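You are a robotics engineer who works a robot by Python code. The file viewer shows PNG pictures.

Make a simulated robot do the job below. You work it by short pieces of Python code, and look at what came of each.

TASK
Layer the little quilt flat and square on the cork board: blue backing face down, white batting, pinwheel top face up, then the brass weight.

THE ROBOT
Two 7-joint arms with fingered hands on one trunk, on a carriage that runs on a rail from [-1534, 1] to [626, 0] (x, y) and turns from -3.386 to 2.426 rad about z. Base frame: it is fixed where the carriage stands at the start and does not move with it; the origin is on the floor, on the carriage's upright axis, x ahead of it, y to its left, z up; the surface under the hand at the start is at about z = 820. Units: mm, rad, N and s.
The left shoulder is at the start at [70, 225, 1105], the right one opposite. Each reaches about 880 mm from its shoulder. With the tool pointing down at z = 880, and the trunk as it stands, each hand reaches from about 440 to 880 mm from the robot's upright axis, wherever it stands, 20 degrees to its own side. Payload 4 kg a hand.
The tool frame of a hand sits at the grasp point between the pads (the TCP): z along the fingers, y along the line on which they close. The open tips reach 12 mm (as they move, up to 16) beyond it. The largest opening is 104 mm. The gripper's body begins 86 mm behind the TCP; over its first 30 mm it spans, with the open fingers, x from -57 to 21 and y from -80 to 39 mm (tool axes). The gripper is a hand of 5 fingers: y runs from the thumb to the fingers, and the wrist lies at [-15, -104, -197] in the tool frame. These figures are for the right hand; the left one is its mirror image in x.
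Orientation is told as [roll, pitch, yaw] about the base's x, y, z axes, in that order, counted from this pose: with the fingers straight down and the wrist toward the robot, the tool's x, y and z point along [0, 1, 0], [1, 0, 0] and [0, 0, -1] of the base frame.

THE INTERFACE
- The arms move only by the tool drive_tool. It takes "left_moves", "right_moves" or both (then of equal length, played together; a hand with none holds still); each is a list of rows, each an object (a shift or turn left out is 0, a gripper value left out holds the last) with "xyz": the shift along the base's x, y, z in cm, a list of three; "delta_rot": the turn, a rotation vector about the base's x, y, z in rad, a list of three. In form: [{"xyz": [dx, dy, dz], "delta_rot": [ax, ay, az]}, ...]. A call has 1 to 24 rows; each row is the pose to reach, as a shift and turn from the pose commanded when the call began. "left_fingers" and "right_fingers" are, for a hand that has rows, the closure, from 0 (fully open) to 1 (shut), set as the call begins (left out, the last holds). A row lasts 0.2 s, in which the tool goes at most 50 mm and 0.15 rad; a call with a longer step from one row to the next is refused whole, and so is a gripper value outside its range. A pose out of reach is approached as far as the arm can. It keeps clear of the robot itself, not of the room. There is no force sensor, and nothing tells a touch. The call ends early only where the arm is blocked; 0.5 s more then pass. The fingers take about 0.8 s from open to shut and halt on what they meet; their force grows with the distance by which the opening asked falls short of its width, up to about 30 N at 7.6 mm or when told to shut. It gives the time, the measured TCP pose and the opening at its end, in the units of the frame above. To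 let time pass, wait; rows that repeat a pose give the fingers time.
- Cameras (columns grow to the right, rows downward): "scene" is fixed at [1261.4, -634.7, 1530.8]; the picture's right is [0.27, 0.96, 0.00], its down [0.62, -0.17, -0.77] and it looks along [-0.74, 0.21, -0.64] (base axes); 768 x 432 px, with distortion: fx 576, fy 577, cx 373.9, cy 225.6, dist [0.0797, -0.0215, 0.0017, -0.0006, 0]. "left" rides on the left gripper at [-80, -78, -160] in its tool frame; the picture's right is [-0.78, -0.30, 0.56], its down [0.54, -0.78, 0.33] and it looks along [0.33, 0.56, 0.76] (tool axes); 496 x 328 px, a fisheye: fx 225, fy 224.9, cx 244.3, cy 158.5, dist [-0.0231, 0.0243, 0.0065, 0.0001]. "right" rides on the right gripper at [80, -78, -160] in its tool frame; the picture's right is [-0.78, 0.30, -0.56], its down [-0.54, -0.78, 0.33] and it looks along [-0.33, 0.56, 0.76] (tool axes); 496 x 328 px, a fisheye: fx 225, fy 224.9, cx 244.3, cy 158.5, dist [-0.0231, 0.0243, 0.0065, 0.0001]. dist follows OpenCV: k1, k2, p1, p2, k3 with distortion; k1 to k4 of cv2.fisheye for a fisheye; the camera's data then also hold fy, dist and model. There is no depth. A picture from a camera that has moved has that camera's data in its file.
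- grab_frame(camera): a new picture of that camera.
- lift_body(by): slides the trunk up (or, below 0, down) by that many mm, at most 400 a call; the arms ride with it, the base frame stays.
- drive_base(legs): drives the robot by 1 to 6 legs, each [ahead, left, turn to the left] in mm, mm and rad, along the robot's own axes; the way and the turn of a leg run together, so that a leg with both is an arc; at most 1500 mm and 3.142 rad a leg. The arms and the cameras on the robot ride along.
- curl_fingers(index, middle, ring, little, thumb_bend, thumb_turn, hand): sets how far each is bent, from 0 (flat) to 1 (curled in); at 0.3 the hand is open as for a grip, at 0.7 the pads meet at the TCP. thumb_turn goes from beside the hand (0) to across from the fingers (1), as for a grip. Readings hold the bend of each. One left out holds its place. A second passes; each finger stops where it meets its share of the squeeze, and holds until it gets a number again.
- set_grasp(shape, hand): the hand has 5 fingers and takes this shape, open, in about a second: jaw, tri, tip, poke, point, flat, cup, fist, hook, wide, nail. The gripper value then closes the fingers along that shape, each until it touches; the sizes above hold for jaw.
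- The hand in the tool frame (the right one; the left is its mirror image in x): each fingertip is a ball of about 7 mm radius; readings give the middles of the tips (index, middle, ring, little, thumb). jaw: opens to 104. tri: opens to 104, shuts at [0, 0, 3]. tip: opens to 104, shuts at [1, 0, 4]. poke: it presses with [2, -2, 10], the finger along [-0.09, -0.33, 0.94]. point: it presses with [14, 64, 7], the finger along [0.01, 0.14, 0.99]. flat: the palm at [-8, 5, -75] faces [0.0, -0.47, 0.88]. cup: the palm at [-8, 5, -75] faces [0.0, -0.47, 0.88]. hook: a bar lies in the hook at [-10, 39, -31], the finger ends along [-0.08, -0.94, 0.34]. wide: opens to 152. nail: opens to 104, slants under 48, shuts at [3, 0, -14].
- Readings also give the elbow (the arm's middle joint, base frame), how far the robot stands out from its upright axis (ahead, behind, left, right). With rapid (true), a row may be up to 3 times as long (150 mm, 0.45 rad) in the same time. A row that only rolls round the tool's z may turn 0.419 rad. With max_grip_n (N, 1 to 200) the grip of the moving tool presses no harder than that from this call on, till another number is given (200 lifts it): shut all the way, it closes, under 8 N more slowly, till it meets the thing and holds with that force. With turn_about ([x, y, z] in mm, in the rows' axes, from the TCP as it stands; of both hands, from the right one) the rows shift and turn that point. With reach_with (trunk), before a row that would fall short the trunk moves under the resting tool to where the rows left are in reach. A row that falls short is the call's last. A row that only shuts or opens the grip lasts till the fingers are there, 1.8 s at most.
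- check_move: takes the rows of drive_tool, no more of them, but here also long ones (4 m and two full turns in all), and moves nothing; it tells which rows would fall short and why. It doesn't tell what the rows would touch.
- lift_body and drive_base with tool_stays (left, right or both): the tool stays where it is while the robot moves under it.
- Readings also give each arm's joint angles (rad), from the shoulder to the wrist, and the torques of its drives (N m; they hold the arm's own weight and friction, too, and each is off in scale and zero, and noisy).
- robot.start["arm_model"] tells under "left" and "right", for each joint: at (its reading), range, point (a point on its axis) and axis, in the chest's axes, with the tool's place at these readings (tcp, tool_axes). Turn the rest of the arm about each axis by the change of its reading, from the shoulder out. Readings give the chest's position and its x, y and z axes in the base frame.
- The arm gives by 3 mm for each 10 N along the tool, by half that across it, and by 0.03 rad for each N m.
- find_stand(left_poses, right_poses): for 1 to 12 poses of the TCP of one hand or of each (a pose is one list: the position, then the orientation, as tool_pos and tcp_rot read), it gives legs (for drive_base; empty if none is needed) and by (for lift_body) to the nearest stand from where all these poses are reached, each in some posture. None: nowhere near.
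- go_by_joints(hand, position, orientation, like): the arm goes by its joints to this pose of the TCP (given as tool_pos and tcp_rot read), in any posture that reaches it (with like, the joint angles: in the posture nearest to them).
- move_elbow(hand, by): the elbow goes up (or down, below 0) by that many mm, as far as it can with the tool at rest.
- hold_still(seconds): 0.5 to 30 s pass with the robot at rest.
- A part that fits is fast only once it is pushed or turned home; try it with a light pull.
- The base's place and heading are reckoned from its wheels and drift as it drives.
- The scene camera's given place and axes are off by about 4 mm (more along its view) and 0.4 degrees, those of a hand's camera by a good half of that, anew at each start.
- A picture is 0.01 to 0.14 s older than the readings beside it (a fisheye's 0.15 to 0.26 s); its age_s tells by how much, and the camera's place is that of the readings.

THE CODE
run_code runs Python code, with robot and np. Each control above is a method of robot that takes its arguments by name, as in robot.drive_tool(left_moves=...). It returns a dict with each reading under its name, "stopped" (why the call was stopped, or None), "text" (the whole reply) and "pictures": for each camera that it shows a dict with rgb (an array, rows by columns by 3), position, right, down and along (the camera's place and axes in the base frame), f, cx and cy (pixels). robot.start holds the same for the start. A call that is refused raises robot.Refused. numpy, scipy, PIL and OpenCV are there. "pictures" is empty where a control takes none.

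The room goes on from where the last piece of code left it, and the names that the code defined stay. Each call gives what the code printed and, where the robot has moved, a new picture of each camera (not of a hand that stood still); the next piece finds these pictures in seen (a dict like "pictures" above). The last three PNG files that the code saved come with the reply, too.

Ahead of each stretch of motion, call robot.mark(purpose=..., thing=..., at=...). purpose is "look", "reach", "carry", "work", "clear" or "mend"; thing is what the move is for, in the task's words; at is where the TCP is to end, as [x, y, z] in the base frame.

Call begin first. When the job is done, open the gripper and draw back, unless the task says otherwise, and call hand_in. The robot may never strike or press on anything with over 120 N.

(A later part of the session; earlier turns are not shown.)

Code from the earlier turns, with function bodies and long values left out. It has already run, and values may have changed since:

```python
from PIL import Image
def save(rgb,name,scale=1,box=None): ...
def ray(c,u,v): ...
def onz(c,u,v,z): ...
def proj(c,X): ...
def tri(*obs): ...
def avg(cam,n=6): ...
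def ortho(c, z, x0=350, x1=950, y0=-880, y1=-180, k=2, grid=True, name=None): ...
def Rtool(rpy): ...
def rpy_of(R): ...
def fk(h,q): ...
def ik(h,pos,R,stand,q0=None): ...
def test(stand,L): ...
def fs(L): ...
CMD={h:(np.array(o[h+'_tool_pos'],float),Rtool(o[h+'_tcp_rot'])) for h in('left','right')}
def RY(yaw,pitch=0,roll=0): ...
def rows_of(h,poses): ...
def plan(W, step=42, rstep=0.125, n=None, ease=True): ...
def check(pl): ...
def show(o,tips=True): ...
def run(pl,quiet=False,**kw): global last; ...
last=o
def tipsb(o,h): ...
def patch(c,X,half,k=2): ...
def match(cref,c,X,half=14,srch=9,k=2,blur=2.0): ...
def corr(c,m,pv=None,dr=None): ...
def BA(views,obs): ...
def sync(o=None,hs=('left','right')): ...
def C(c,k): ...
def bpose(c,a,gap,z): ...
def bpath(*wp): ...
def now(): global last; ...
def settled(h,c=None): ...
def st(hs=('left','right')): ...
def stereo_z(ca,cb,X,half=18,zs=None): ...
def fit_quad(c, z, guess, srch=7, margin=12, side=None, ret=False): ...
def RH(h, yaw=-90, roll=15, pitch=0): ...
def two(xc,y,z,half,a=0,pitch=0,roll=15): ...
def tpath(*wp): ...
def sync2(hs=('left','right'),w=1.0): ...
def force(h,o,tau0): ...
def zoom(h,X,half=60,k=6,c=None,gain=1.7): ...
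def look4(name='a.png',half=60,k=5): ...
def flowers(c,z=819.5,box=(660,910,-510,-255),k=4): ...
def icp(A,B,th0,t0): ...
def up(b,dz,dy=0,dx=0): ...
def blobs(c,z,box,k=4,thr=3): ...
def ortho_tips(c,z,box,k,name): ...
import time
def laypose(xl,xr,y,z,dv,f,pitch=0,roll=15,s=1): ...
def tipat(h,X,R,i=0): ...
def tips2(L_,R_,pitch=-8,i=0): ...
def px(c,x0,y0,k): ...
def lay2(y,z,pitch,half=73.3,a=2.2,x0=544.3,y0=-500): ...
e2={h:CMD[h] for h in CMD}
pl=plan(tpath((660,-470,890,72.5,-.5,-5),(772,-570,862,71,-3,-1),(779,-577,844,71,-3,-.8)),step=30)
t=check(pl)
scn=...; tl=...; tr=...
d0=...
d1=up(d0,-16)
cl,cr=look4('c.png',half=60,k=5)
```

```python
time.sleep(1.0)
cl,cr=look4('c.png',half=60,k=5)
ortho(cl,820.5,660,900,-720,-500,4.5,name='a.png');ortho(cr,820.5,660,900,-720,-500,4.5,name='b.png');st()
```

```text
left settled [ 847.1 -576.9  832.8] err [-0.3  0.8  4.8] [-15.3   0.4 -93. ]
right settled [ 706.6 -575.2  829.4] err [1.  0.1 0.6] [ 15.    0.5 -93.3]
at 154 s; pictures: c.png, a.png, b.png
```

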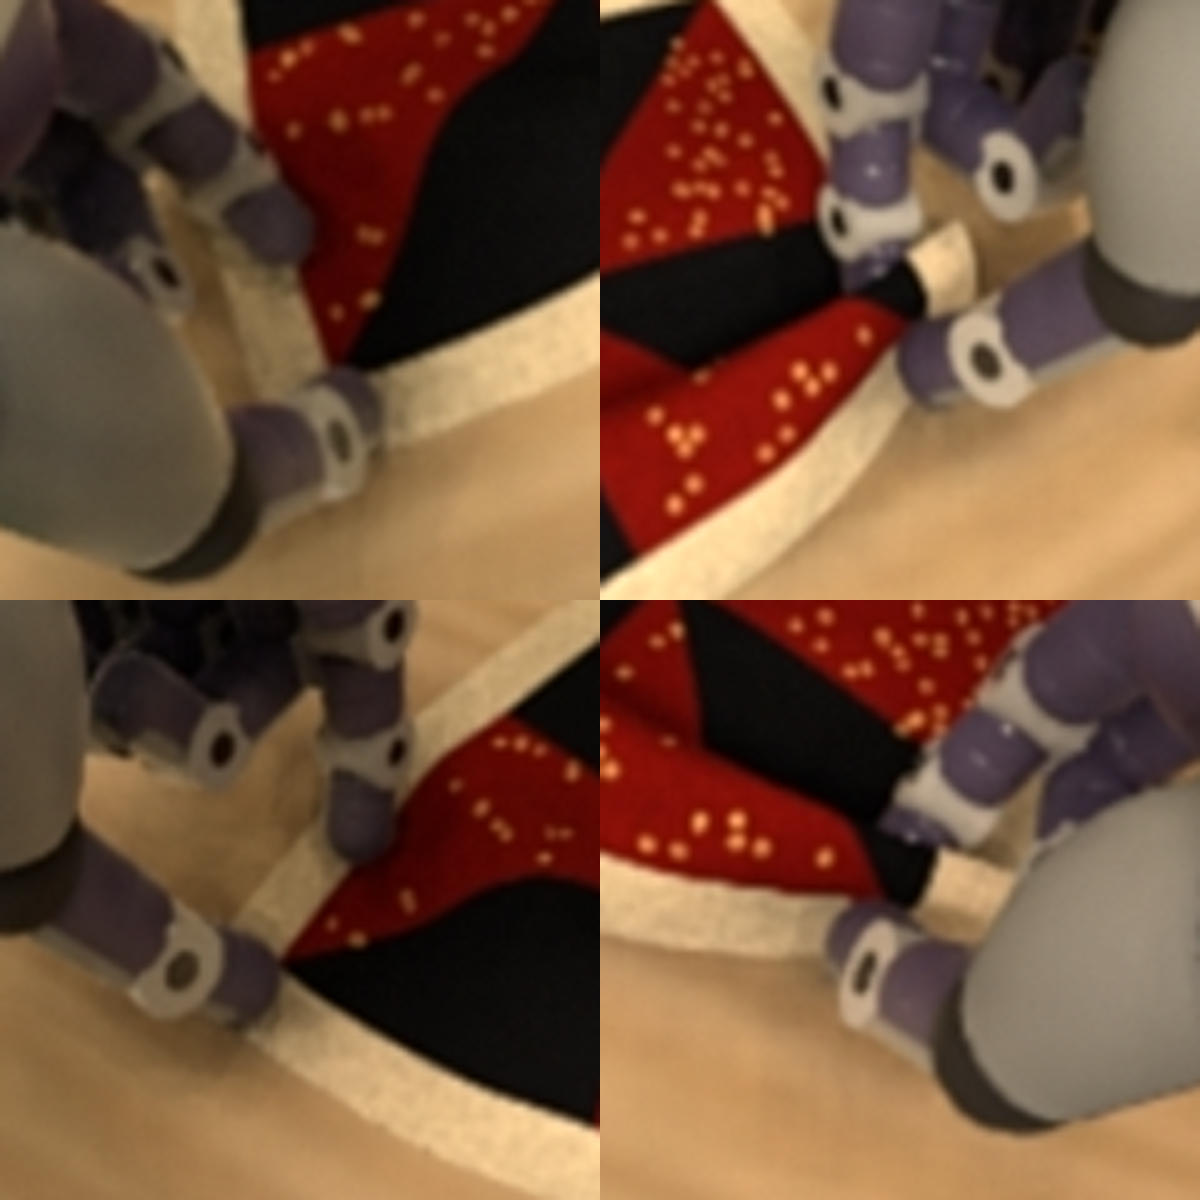

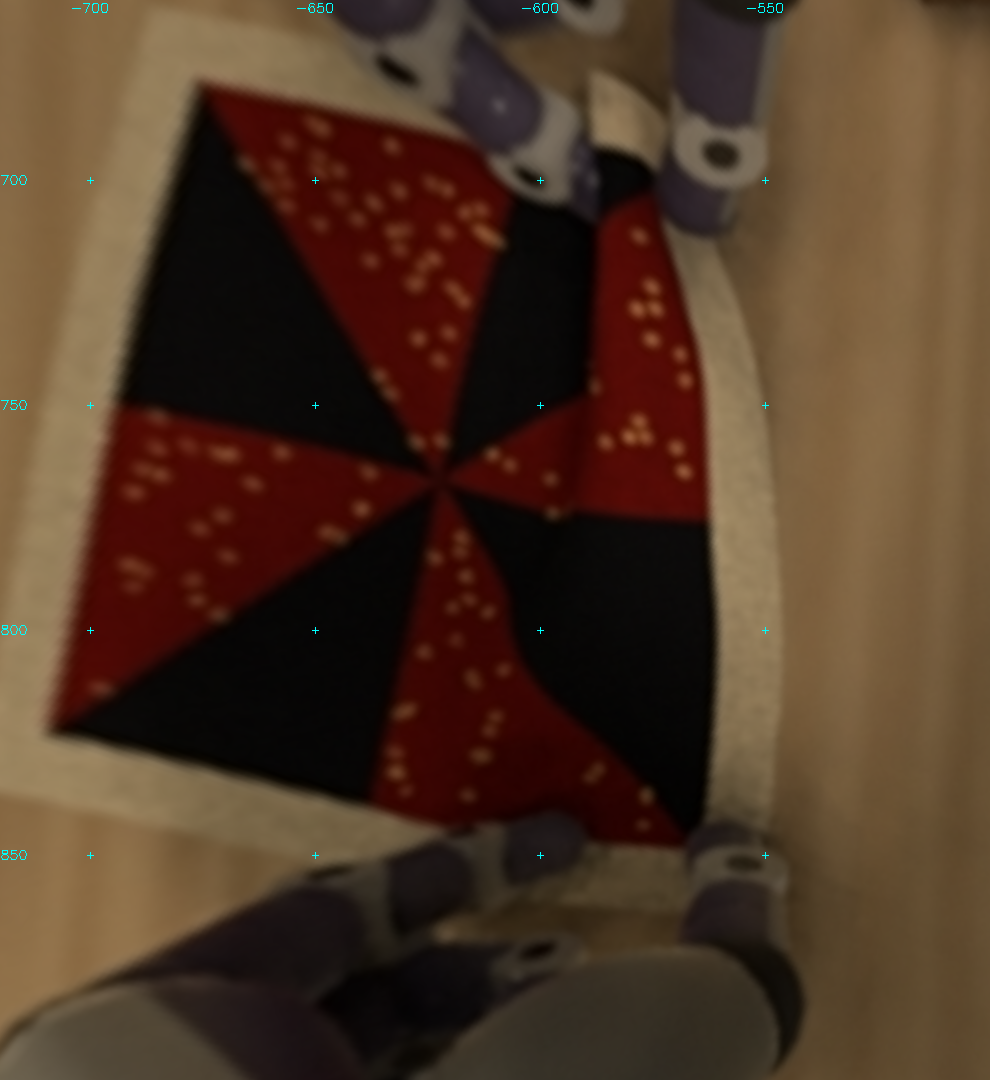

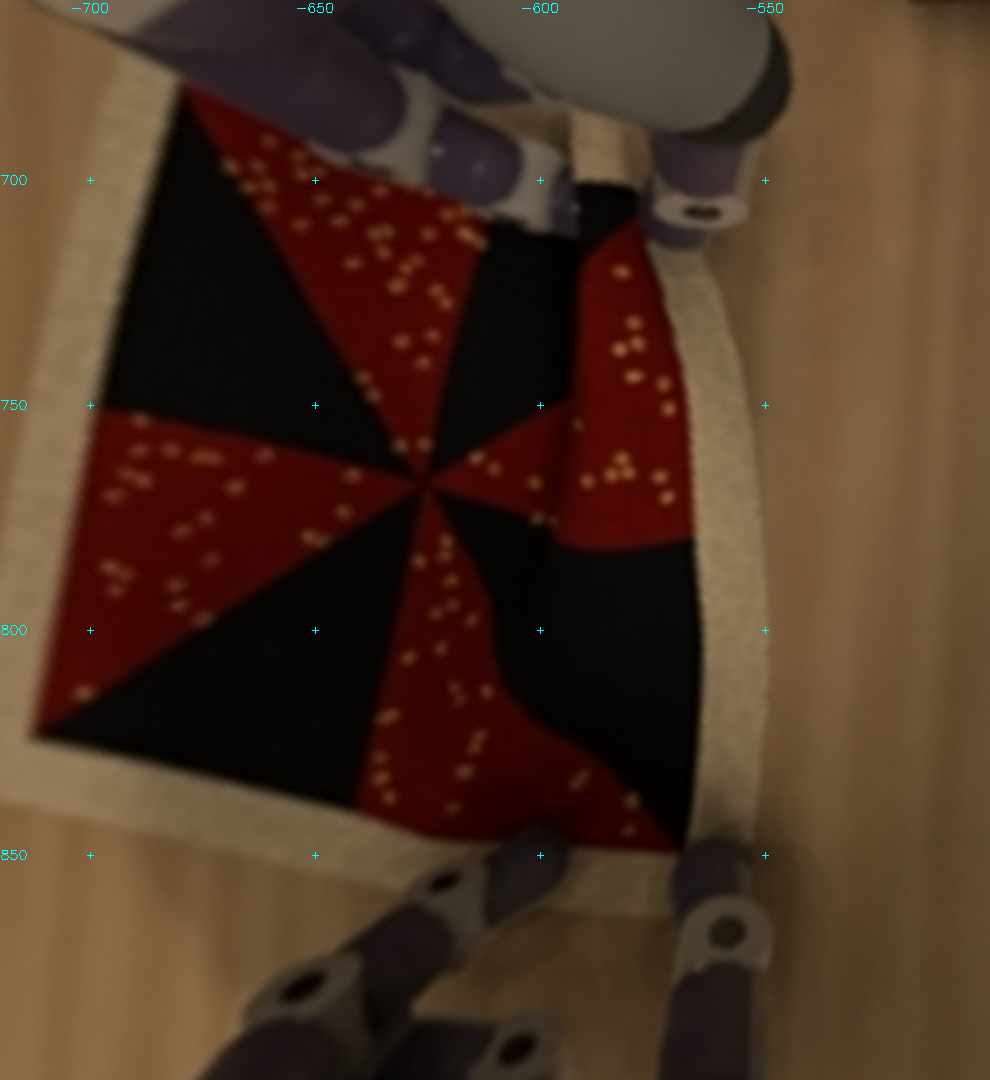

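```python
robot.mark(purpose='mend',thing='pinwheel top',at=[843,-583,831])
RL=RH('left',-95,15,-1.2);pR=(d1['right'][0]+[0,0,2],d1['right'][1])
o=run({'left':[(d1['left'][0]+[0,0,12],RL),(d1['left'][0]+[-1,-2,18],RL)],'right':[d1['right'],pR]},right_fingers=1,max_grip_n=10,quiet=True)
o=run({'left':[(np.array([843,-582.5,846.]),RL),(np.array([843,-583,844.]),RL),(np.array([843,-583,836.]),RL),(np.array([843,-583,827.5]),RL)]},left_fingers=.5);print(force('left',last,tl))
cl,cr=look4('b.png',half=60,k=5)
```

```text
t 157.1 stopped None chest [618.1, 0.8, 1286.5]
left [ 843.5 -584.6  831.8] err [ 0.5 -1.6  4.3] rpy [-15.1   0.6 -94.9] w 50.1 elb [1089.3, -254.6, 1152.5] q [ 0.99  0.82 -1.53  1.5   0.84 -0.53  0.95]
   tool idx [-0.1 32.4  3.4] th [  0.4 -33.8   2.7]  base idx [ 839.7 -616.8  828.2] th [ 846.1 -550.9  829.4]
right [ 704.6 -575.1  831.2] err [-1.   0.2  0.4] rpy [ 15.    0.5 -93.1] w 6.7 elb [385.3, -286.2, 1013.0] q [ 0.61  0.12 -1.02  1.38  0.1  -1.13  1.23]
   tool idx [1.2 5.7 2.4] th [-0.2 -8.7  2.2]  base idx [ 706.1 -580.9  829.1] th [ 705.4 -566.4  829.1]
(array([ 1. , -0.7,  8. ]), array([ 0.6,  0.3, -0.5, -0.2,  0.1,  0.1,  0. ]))
at 157 s; pictures: scene, right, left, b.png
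```

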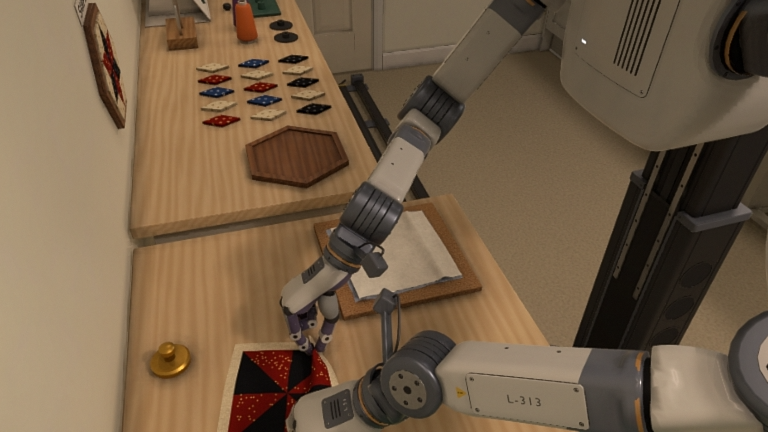

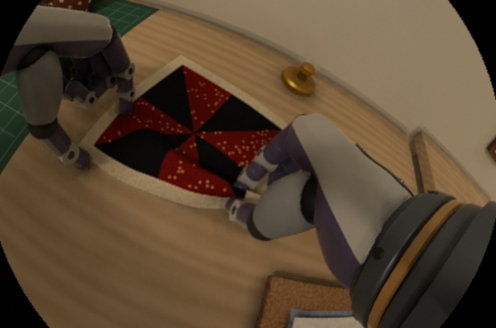

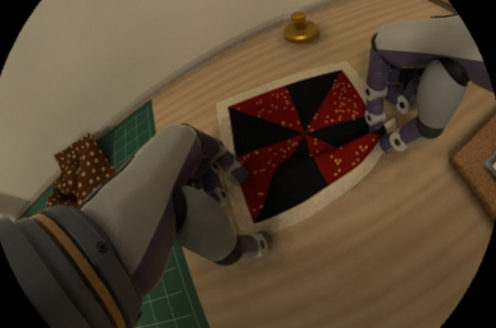

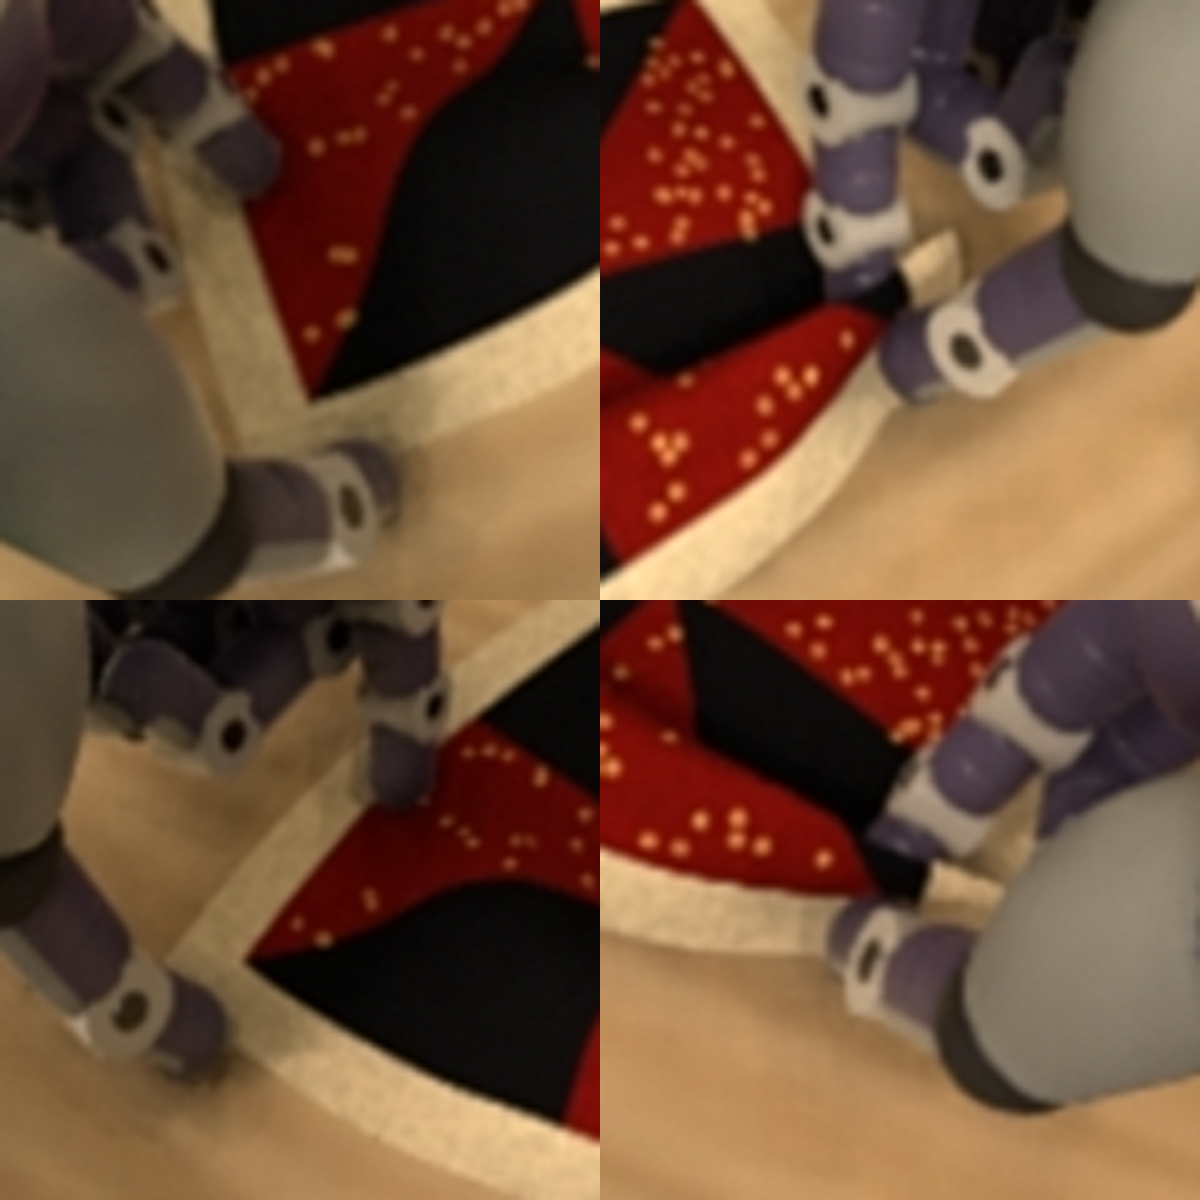

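```python
pL=(np.array([843,-583,828.3]),RL)
o=run({'left':[pL,pL]},left_fingers=.76,max_grip_n=15);print(force('left',last,tl));time.sleep(.8)
cl,cr=look4('b.png',half=60,k=5)
```

```text
t 158.1 stopped None chest [618.8, 0.3, 1284.9]
left [ 843.2 -583.6  828.2] err [ 0.2 -0.6 -0.1] rpy [-15.1   1.3 -94.9] w 23.8 elb [1091.4, -253.7, 1154.3] q [ 0.99  0.82 -1.54  1.5   0.85 -0.53  0.94]
   tool idx [-2.1  5.2  0.4] th [-1.7 -6.7 -1. ]  base idx [ 840.6 -588.6  828.2] th [ 842.4 -576.8  829.8]
right [ 705.8 -575.1  831.5] err [0.2 0.2 0.7] rpy [ 15.    0.6 -93.1] w 6.7 elb [383.3, -286.0, 1016.3] q [ 0.61  0.12 -1.02  1.38  0.1  -1.13  1.22]
   tool idx [1.2 5.7 2.4] th [-0.2 -8.7  2.2]  base idx [ 707.3 -580.9  829.4] th [ 706.6 -566.4  829.4]
(array([0.5, 0.8, 2.3]), array([ 1.6, -0.2, -0.8, -0.3,  0.2,  0. , -0.1]))
at 159 s; pictures: scene, left, b.png
```

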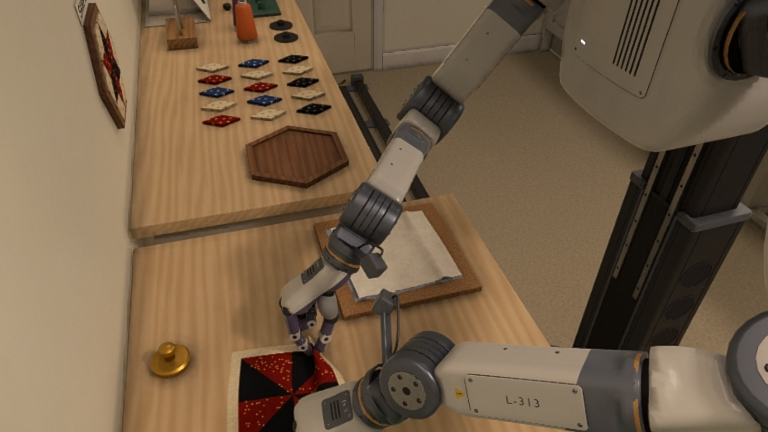

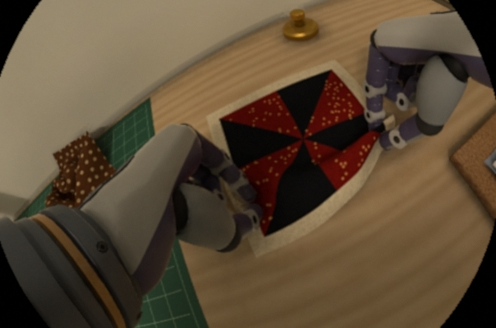

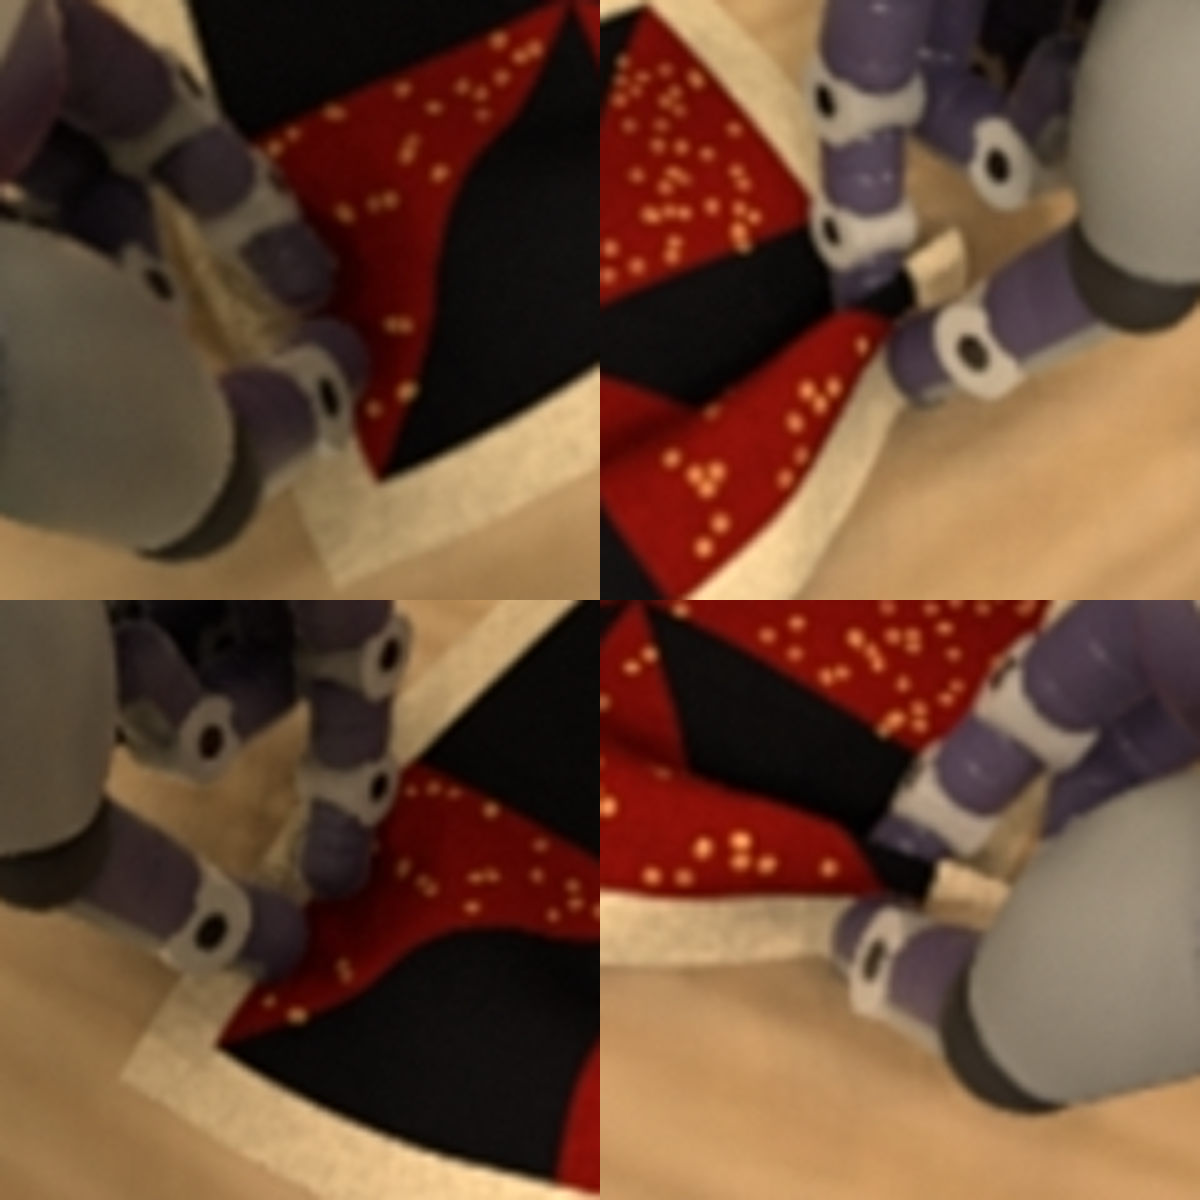

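```python
RL=RH('left',-92,15,.4)
o=run({'left':[(np.array([843.5,-582,840.]),RH('left',-94,15,-.5)),(np.array([845,-578,848.]),RL)]},quiet=True)
o=run({'left':[(np.array([848,-570,848.]),RL),(np.array([850,-564,846.]),RL),(np.array([850,-562,844.]),RL)]},left_fingers=.47);time.sleep(.5);st()
tl=np.array(o['left_joint torques'])
cl=C(avg('left',4),'left');cr=C(avg('right',4),'right')
ortho_tips(cl,820.5,(660,900,-700,-500),4.5,'a.png');ortho_tips(cr,820.5,(660,900,-700,-500),4.5,'b.png')
```

```text
t 160.5 stopped None chest [618.7, 0.3, 1285.0]
left [ 851.4 -562.5  843.7] err [ 1.4 -0.5 -0.3] rpy [-15.1  -0.3 -91.8] w 53.9 elb [1108.5, -235.4, 1156.9] q [ 0.95  0.9  -1.5   1.64  0.69 -0.58  1.12]
   tool idx [-0.7 33.9  4. ] th [ -0.1 -35.1   2.6]  base idx [ 848.6 -596.3  840.2] th [ 851.8 -527.4  841. ]
right [ 705.7 -575.1  831.5] err [0.1 0.2 0.7] rpy [ 15.    0.6 -93.1] w 6.6 elb [383.3, -286.0, 1016.3] q [ 0.61  0.12 -1.02  1.38  0.1  -1.13  1.22]
   tool idx [1.2 5.7 2.4] th [-0.2 -8.7  2.2]  base idx [ 707.2 -580.9  829.4] th [ 706.5 -566.4  829.4]
left settled [ 851.3 -562.9  842.9] err [ 1.3 -0.9 -1.1] [-15.3  -0.3 -92.1]
right settled [ 706.4 -576.7  831.2] err [ 0.8 -1.4  0.4] [ 15.1   0.6 -93.2]
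at 161 s; pictures: scene, left, a.png, b.png
```

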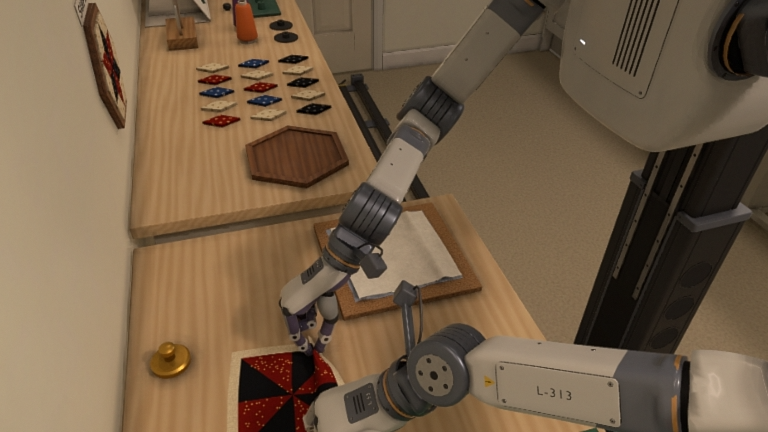

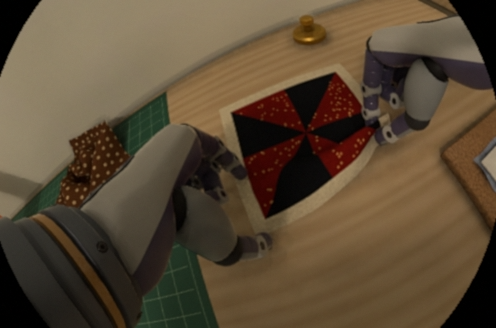

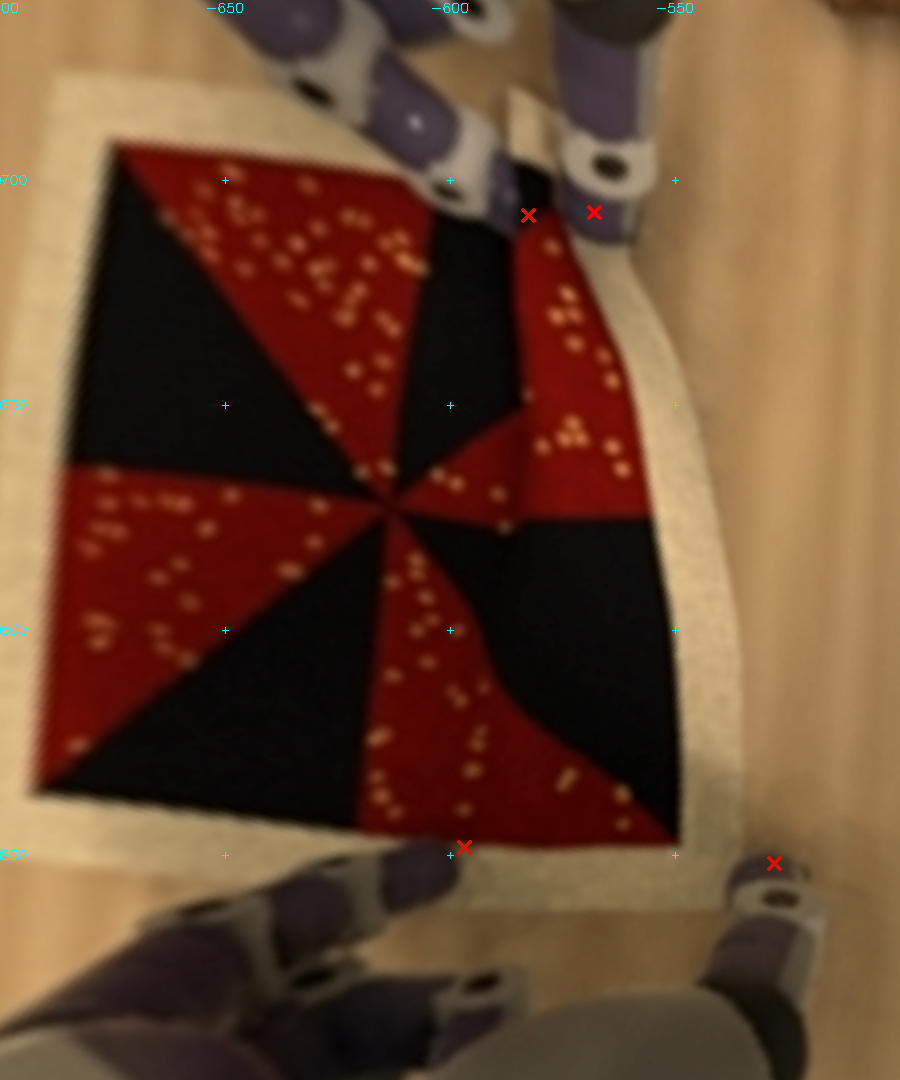

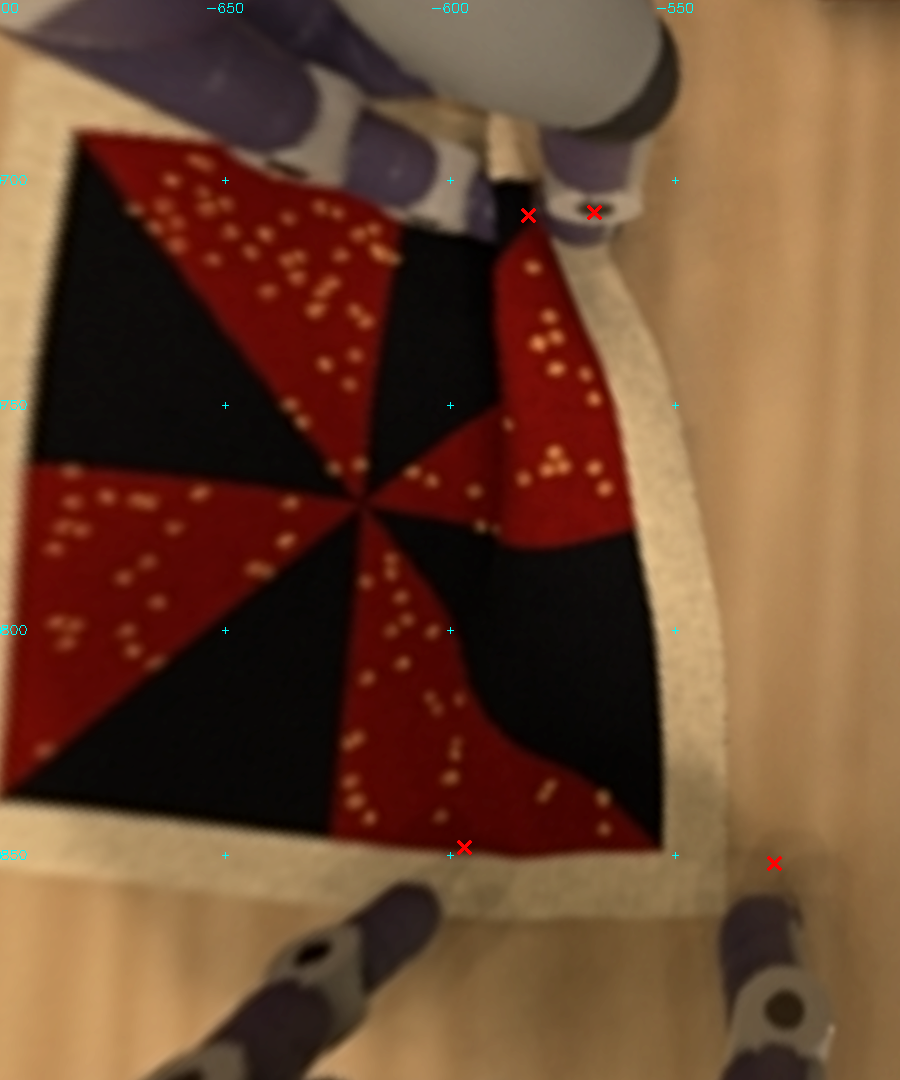

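```python
cs=C(avg('scene',6),'scene');cl=C(avg('left',6),'left');cr=C(avg('right',6),'right')
ortho_tips(cs,822,(650,920,-760,-480),4,'a.png')
Image.fromarray(np.concatenate([cl['rgb'],cr['rgb']],0).astype(np.uint8)).resize((992,1312),Image.LANCZOS).save('b.png')
ortho_tips(cl,822,(770,900,-660,-500),6,'c.png')
st()
print(last['left_fingertips'],last['right_fingertips'])
print(last['text'])
```

```text
left settled [ 851.3 -562.9  842.9] err [ 1.3 -0.9 -1.1] [-15.3  -0.3 -92.1]
right settled [ 706.4 -576.7  831.2] err [ 0.8 -1.4  0.4] [ 15.1   0.6 -93.2]
[[-0.7, 33.9, 4.0], [9.1, -3.0, -47.0], [25.1, -6.7, -55.1], [36.4, -8.5, -61.5], [-0.1, -35.1, 2.6]] [[1.2, 5.7, 2.4], [-7.6, -2.5, -56.7], [-25.2, -5.3, -64.1], [-36.4, -6.9, -68.9], [-0.2, -8.7, 2.2]]
clock: 160.5
left_tool_pos: [851.4, -562.5, 843.7]
left_tcp_rot: [-0.264, -0.005, -1.603]
left_gripper_width: 53.9
left_shape: tip
left_bend: [0.49, 0.93, 0.95, 0.96, 0.5, 1.0]
left_fingertips: [[-0.7, 33.9, 4.0], [9.1, -3.0, -47.0], [25.1, -6.7, -55.1], [36.4, -8.5, -61.5], [-0.1, -35.1, 2.6]]
left_joint angles: [0.953, 0.904, -1.499, 1.635, 0.686, -0.581, 1.119]
left_joint torques: [13.61, 3.43, 8.09, 3.49, -0.39, 0.66, -0.2]
left_elbow: [1108.5, -235.4, 1156.9]
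right_tool_pos: [705.7, -575.1, 831.5]
right_tcp_rot: [0.261, 0.01, -1.625]
right_gripper_width: 6.6
right_shape: tip
right_bend: [0.7, 0.99, 1.0, 1.0, 0.67, 1.0]
right_fingertips: [[1.2, 5.7, 2.4], [-7.6, -2.5, -56.7], [-25.2, -5.3, -64.1], [-36.4, -6.9, -68.9], [-0.2, -8.7, 2.2]]
right_joint angles: [0.614, 0.117, -1.018, 1.384, 0.103, -1.133, 1.223]
right_joint torques: [12.72, -3.18, 4.18, 6.41, -0.59, 0.37, -0.06]
right_elbow: [383.3, -286.0, 1016.3]
left joints allow a turn about the tool's z of: [0.349, -2.967]
trunk travel left (down, up): [-780.0, 160.0]
robot x, y, heading: [618.3, 0.7, -1.523]
stands out: [627.0, 235.0, 549.0, 2376.0]
chest position: [618.7, 0.3, 1285.0]
chest axes: [[0.0456, -0.999, 0.0], [0.999, 0.0456, 0.0001], [-0.0001, 0.0, 1.0]]
at 161 s; pictures: a.png, b.png, c.png
```

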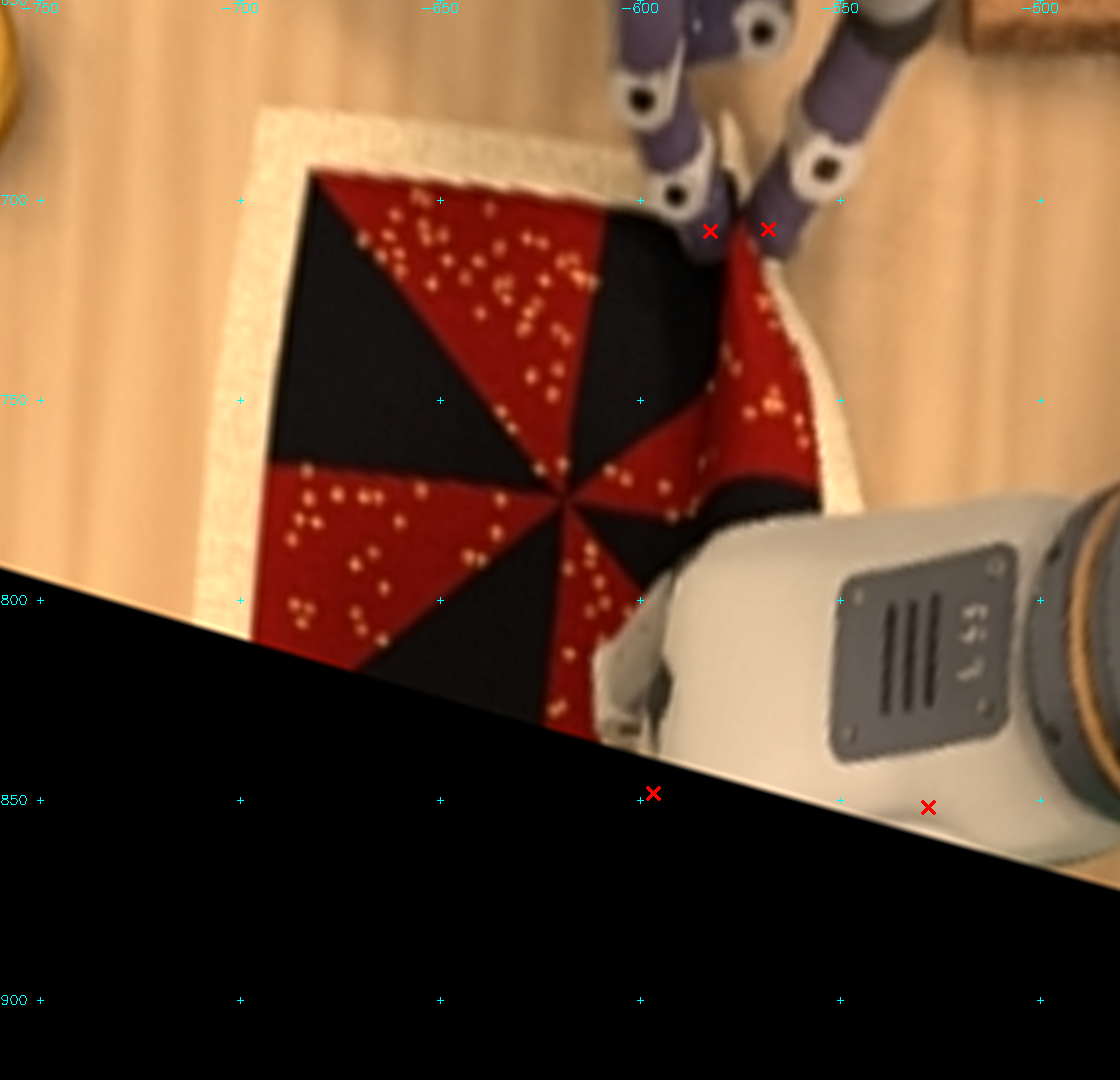

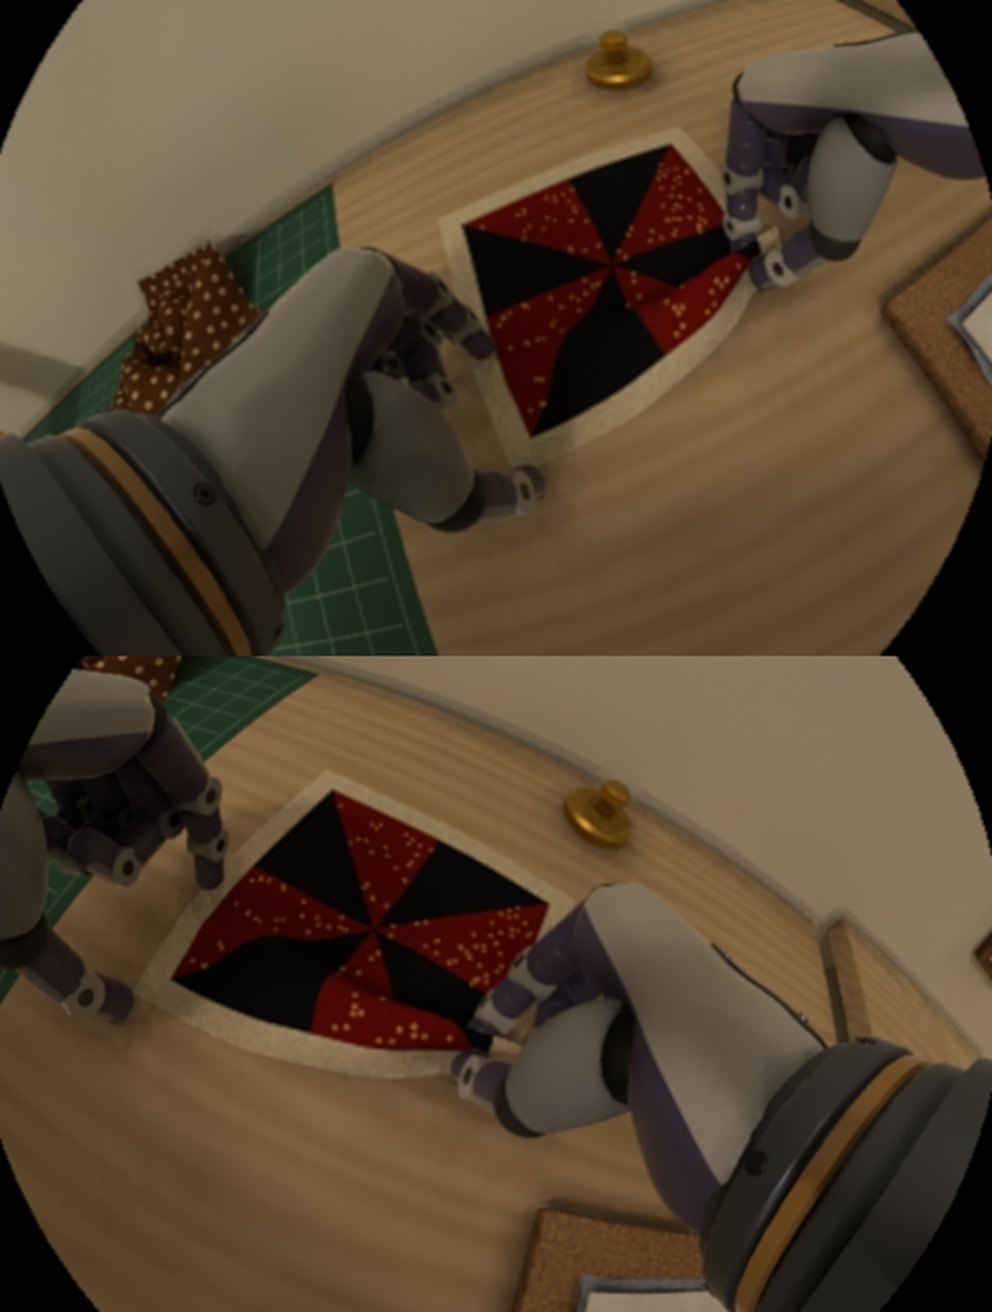

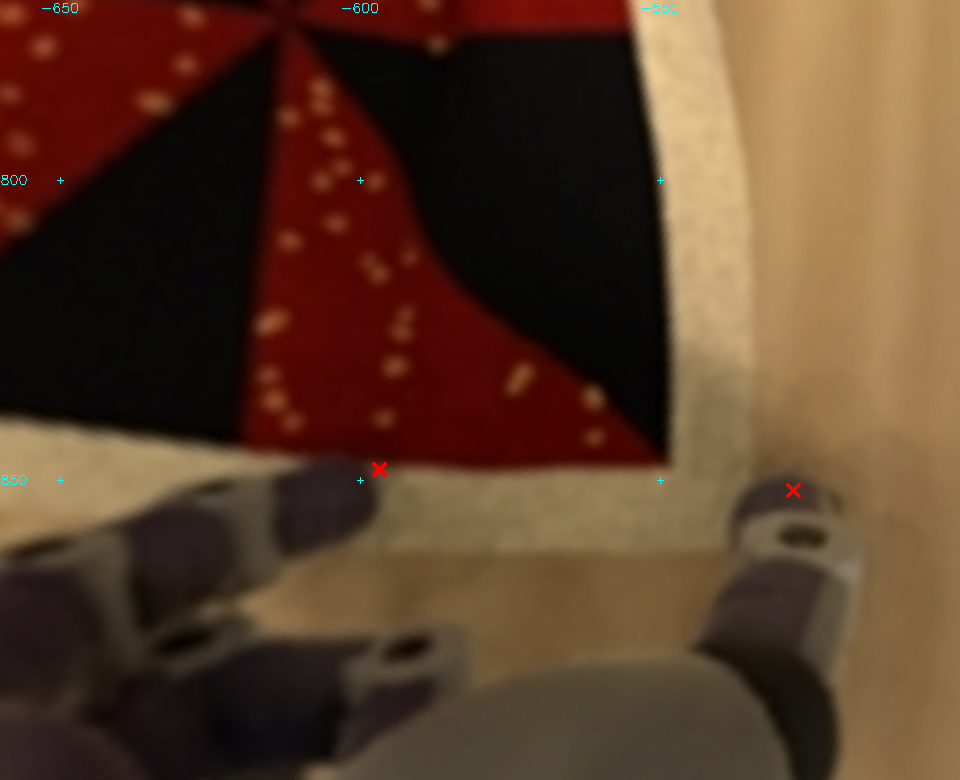

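```python
RL=RH('left',-92,15,0.4)
robot.mark(purpose='mend',thing='pinwheel top',at=[842,-563,827])
t0=np.array(last['left_joint torques'])
o=run(plan({'left':[([842.5,-563,838],RL),([842,-563,827],RL)]},step=6),quiet=True)
print(o['left_tool_pos'],o['left_fingertips'][0],o['left_fingertips'][4],force('left',o,t0))
cl=C(avg('left',3),'left');cr=C(avg('right',3),'right')
ortho_tips(cl,822,(770,900,-660,-500),6,'c.png')
ortho_tips(cr,822,(770,900,-660,-500),6,'b.png')
st()
```

```text
[843.0, -564.3, 831.2] [-0.7, 33.9, 4.0] [-0.1, -36.3, 2.9] (array([1.9, 0.9, 7.1]), array([ 0.9, -0.5, -0.4,  0.2, -0.1, -0.1, -0. ]))
left settled [ 843.  -564.9  833.8] err [ 1.  -1.9  6.8] [-15.2  -0.2 -91.9]
right settled [ 706.4 -576.2  831.4] err [ 0.8 -0.9  0.6] [ 15.    0.5 -93.2]
at 162 s; pictures: scene, left, c.png, b.png
```

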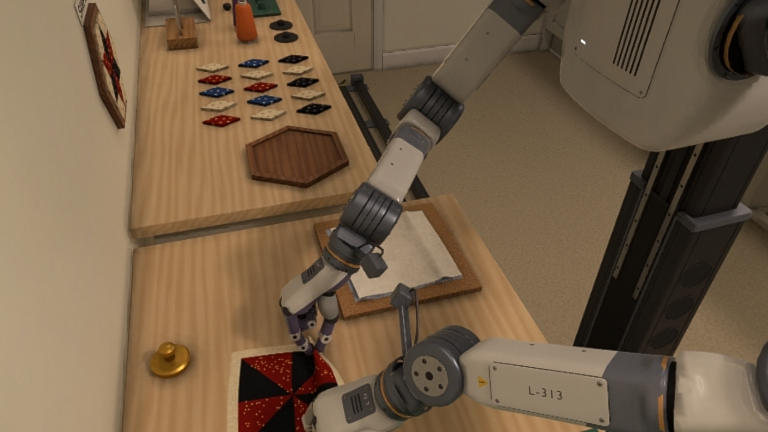

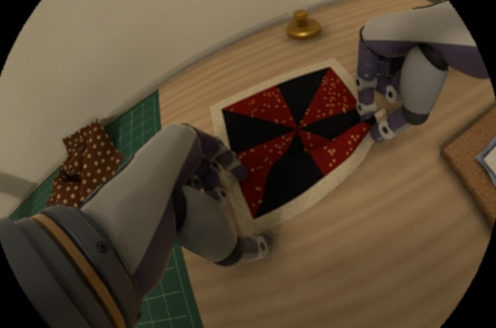

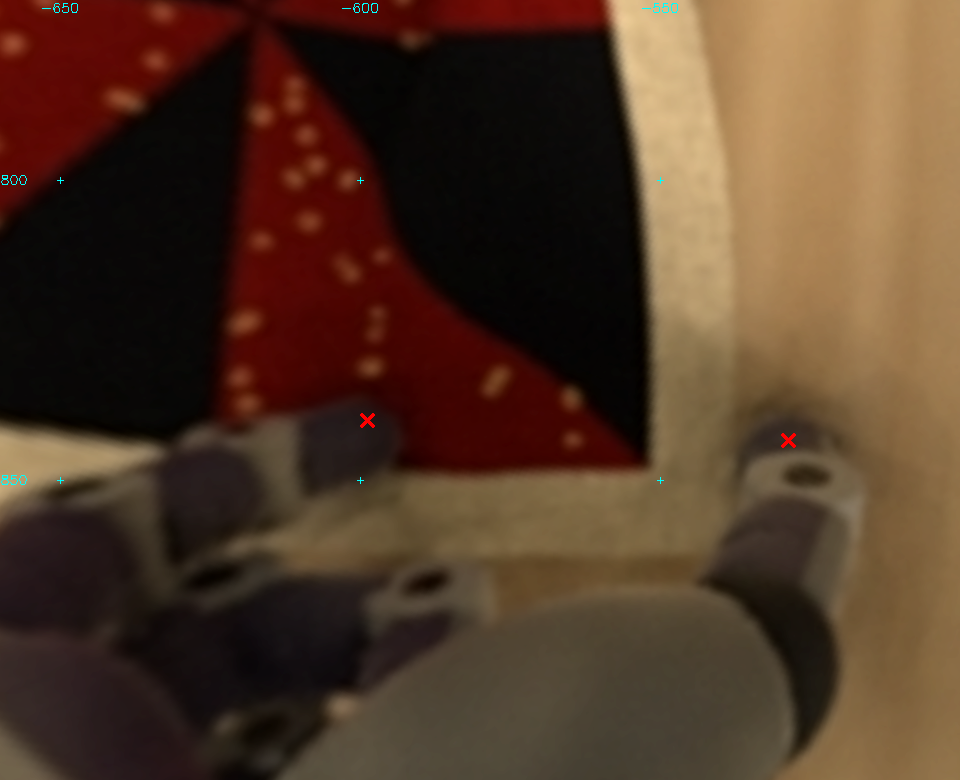

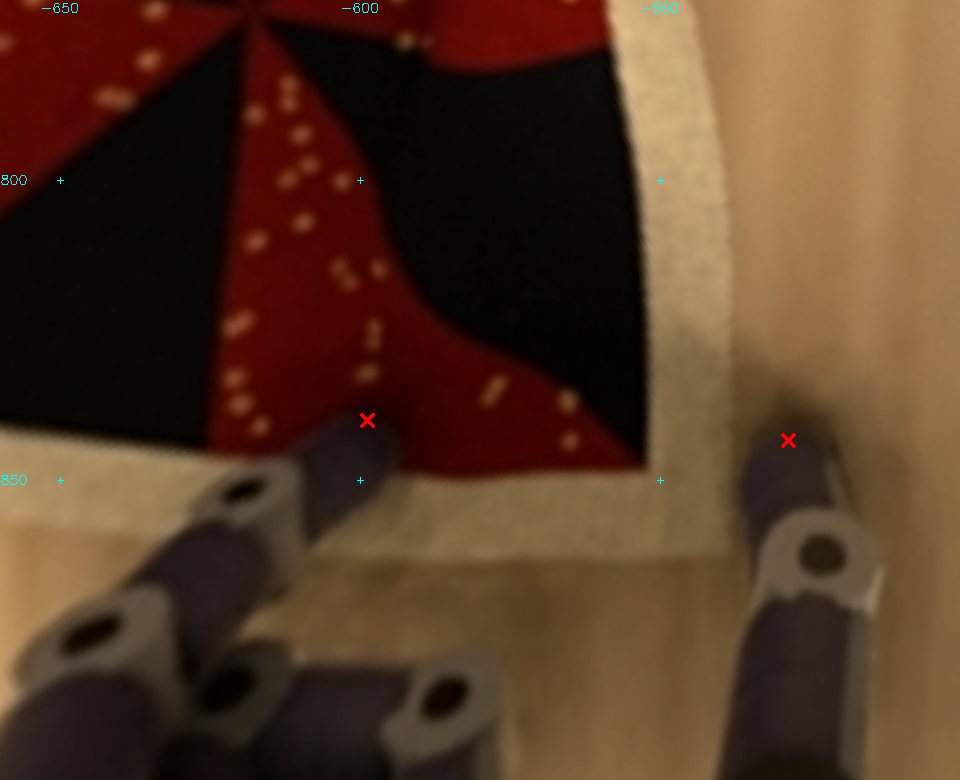

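```python
o=run({'left':[(np.array([842,-563,827.]),RL)]*2+[(np.array([842,-563,827.5]),RL)]},quiet=True,left_fingers=0.76,max_grip_n=15)
print(o['left_tool_pos'],o['left_gripper_width'],o['left_fingertips'][0],o['left_fingertips'][4],force('left',o,t0))
cl=C(avg('left',3),'left');cr=C(avg('right',3),'right')
ortho_tips(cl,822,(770,900,-660,-500),6,'c.png')
ortho_tips(cr,822,(770,900,-660,-500),6,'b.png')
st()
```

```text
[843.1, -563.6, 830.4] 17.5 [-2.1, 6.1, 0.8] [-0.8, -9.3, -0.1] (array([-0.5, -2.5,  0.9]), array([ 0.3, -0.2, -0.2,  0.3, -0.2, -0.1,  0.1]))
left settled [ 842.3 -564.4  831.8] err [ 0.3 -1.4  4.3] [-15.4  -0.5 -91.9]
right settled [ 706.2 -576.4  831.2] err [ 0.6 -1.1  0.4] [ 15.1   0.6 -93.2]
at 164 s; pictures: scene, left, c.png, b.png
```

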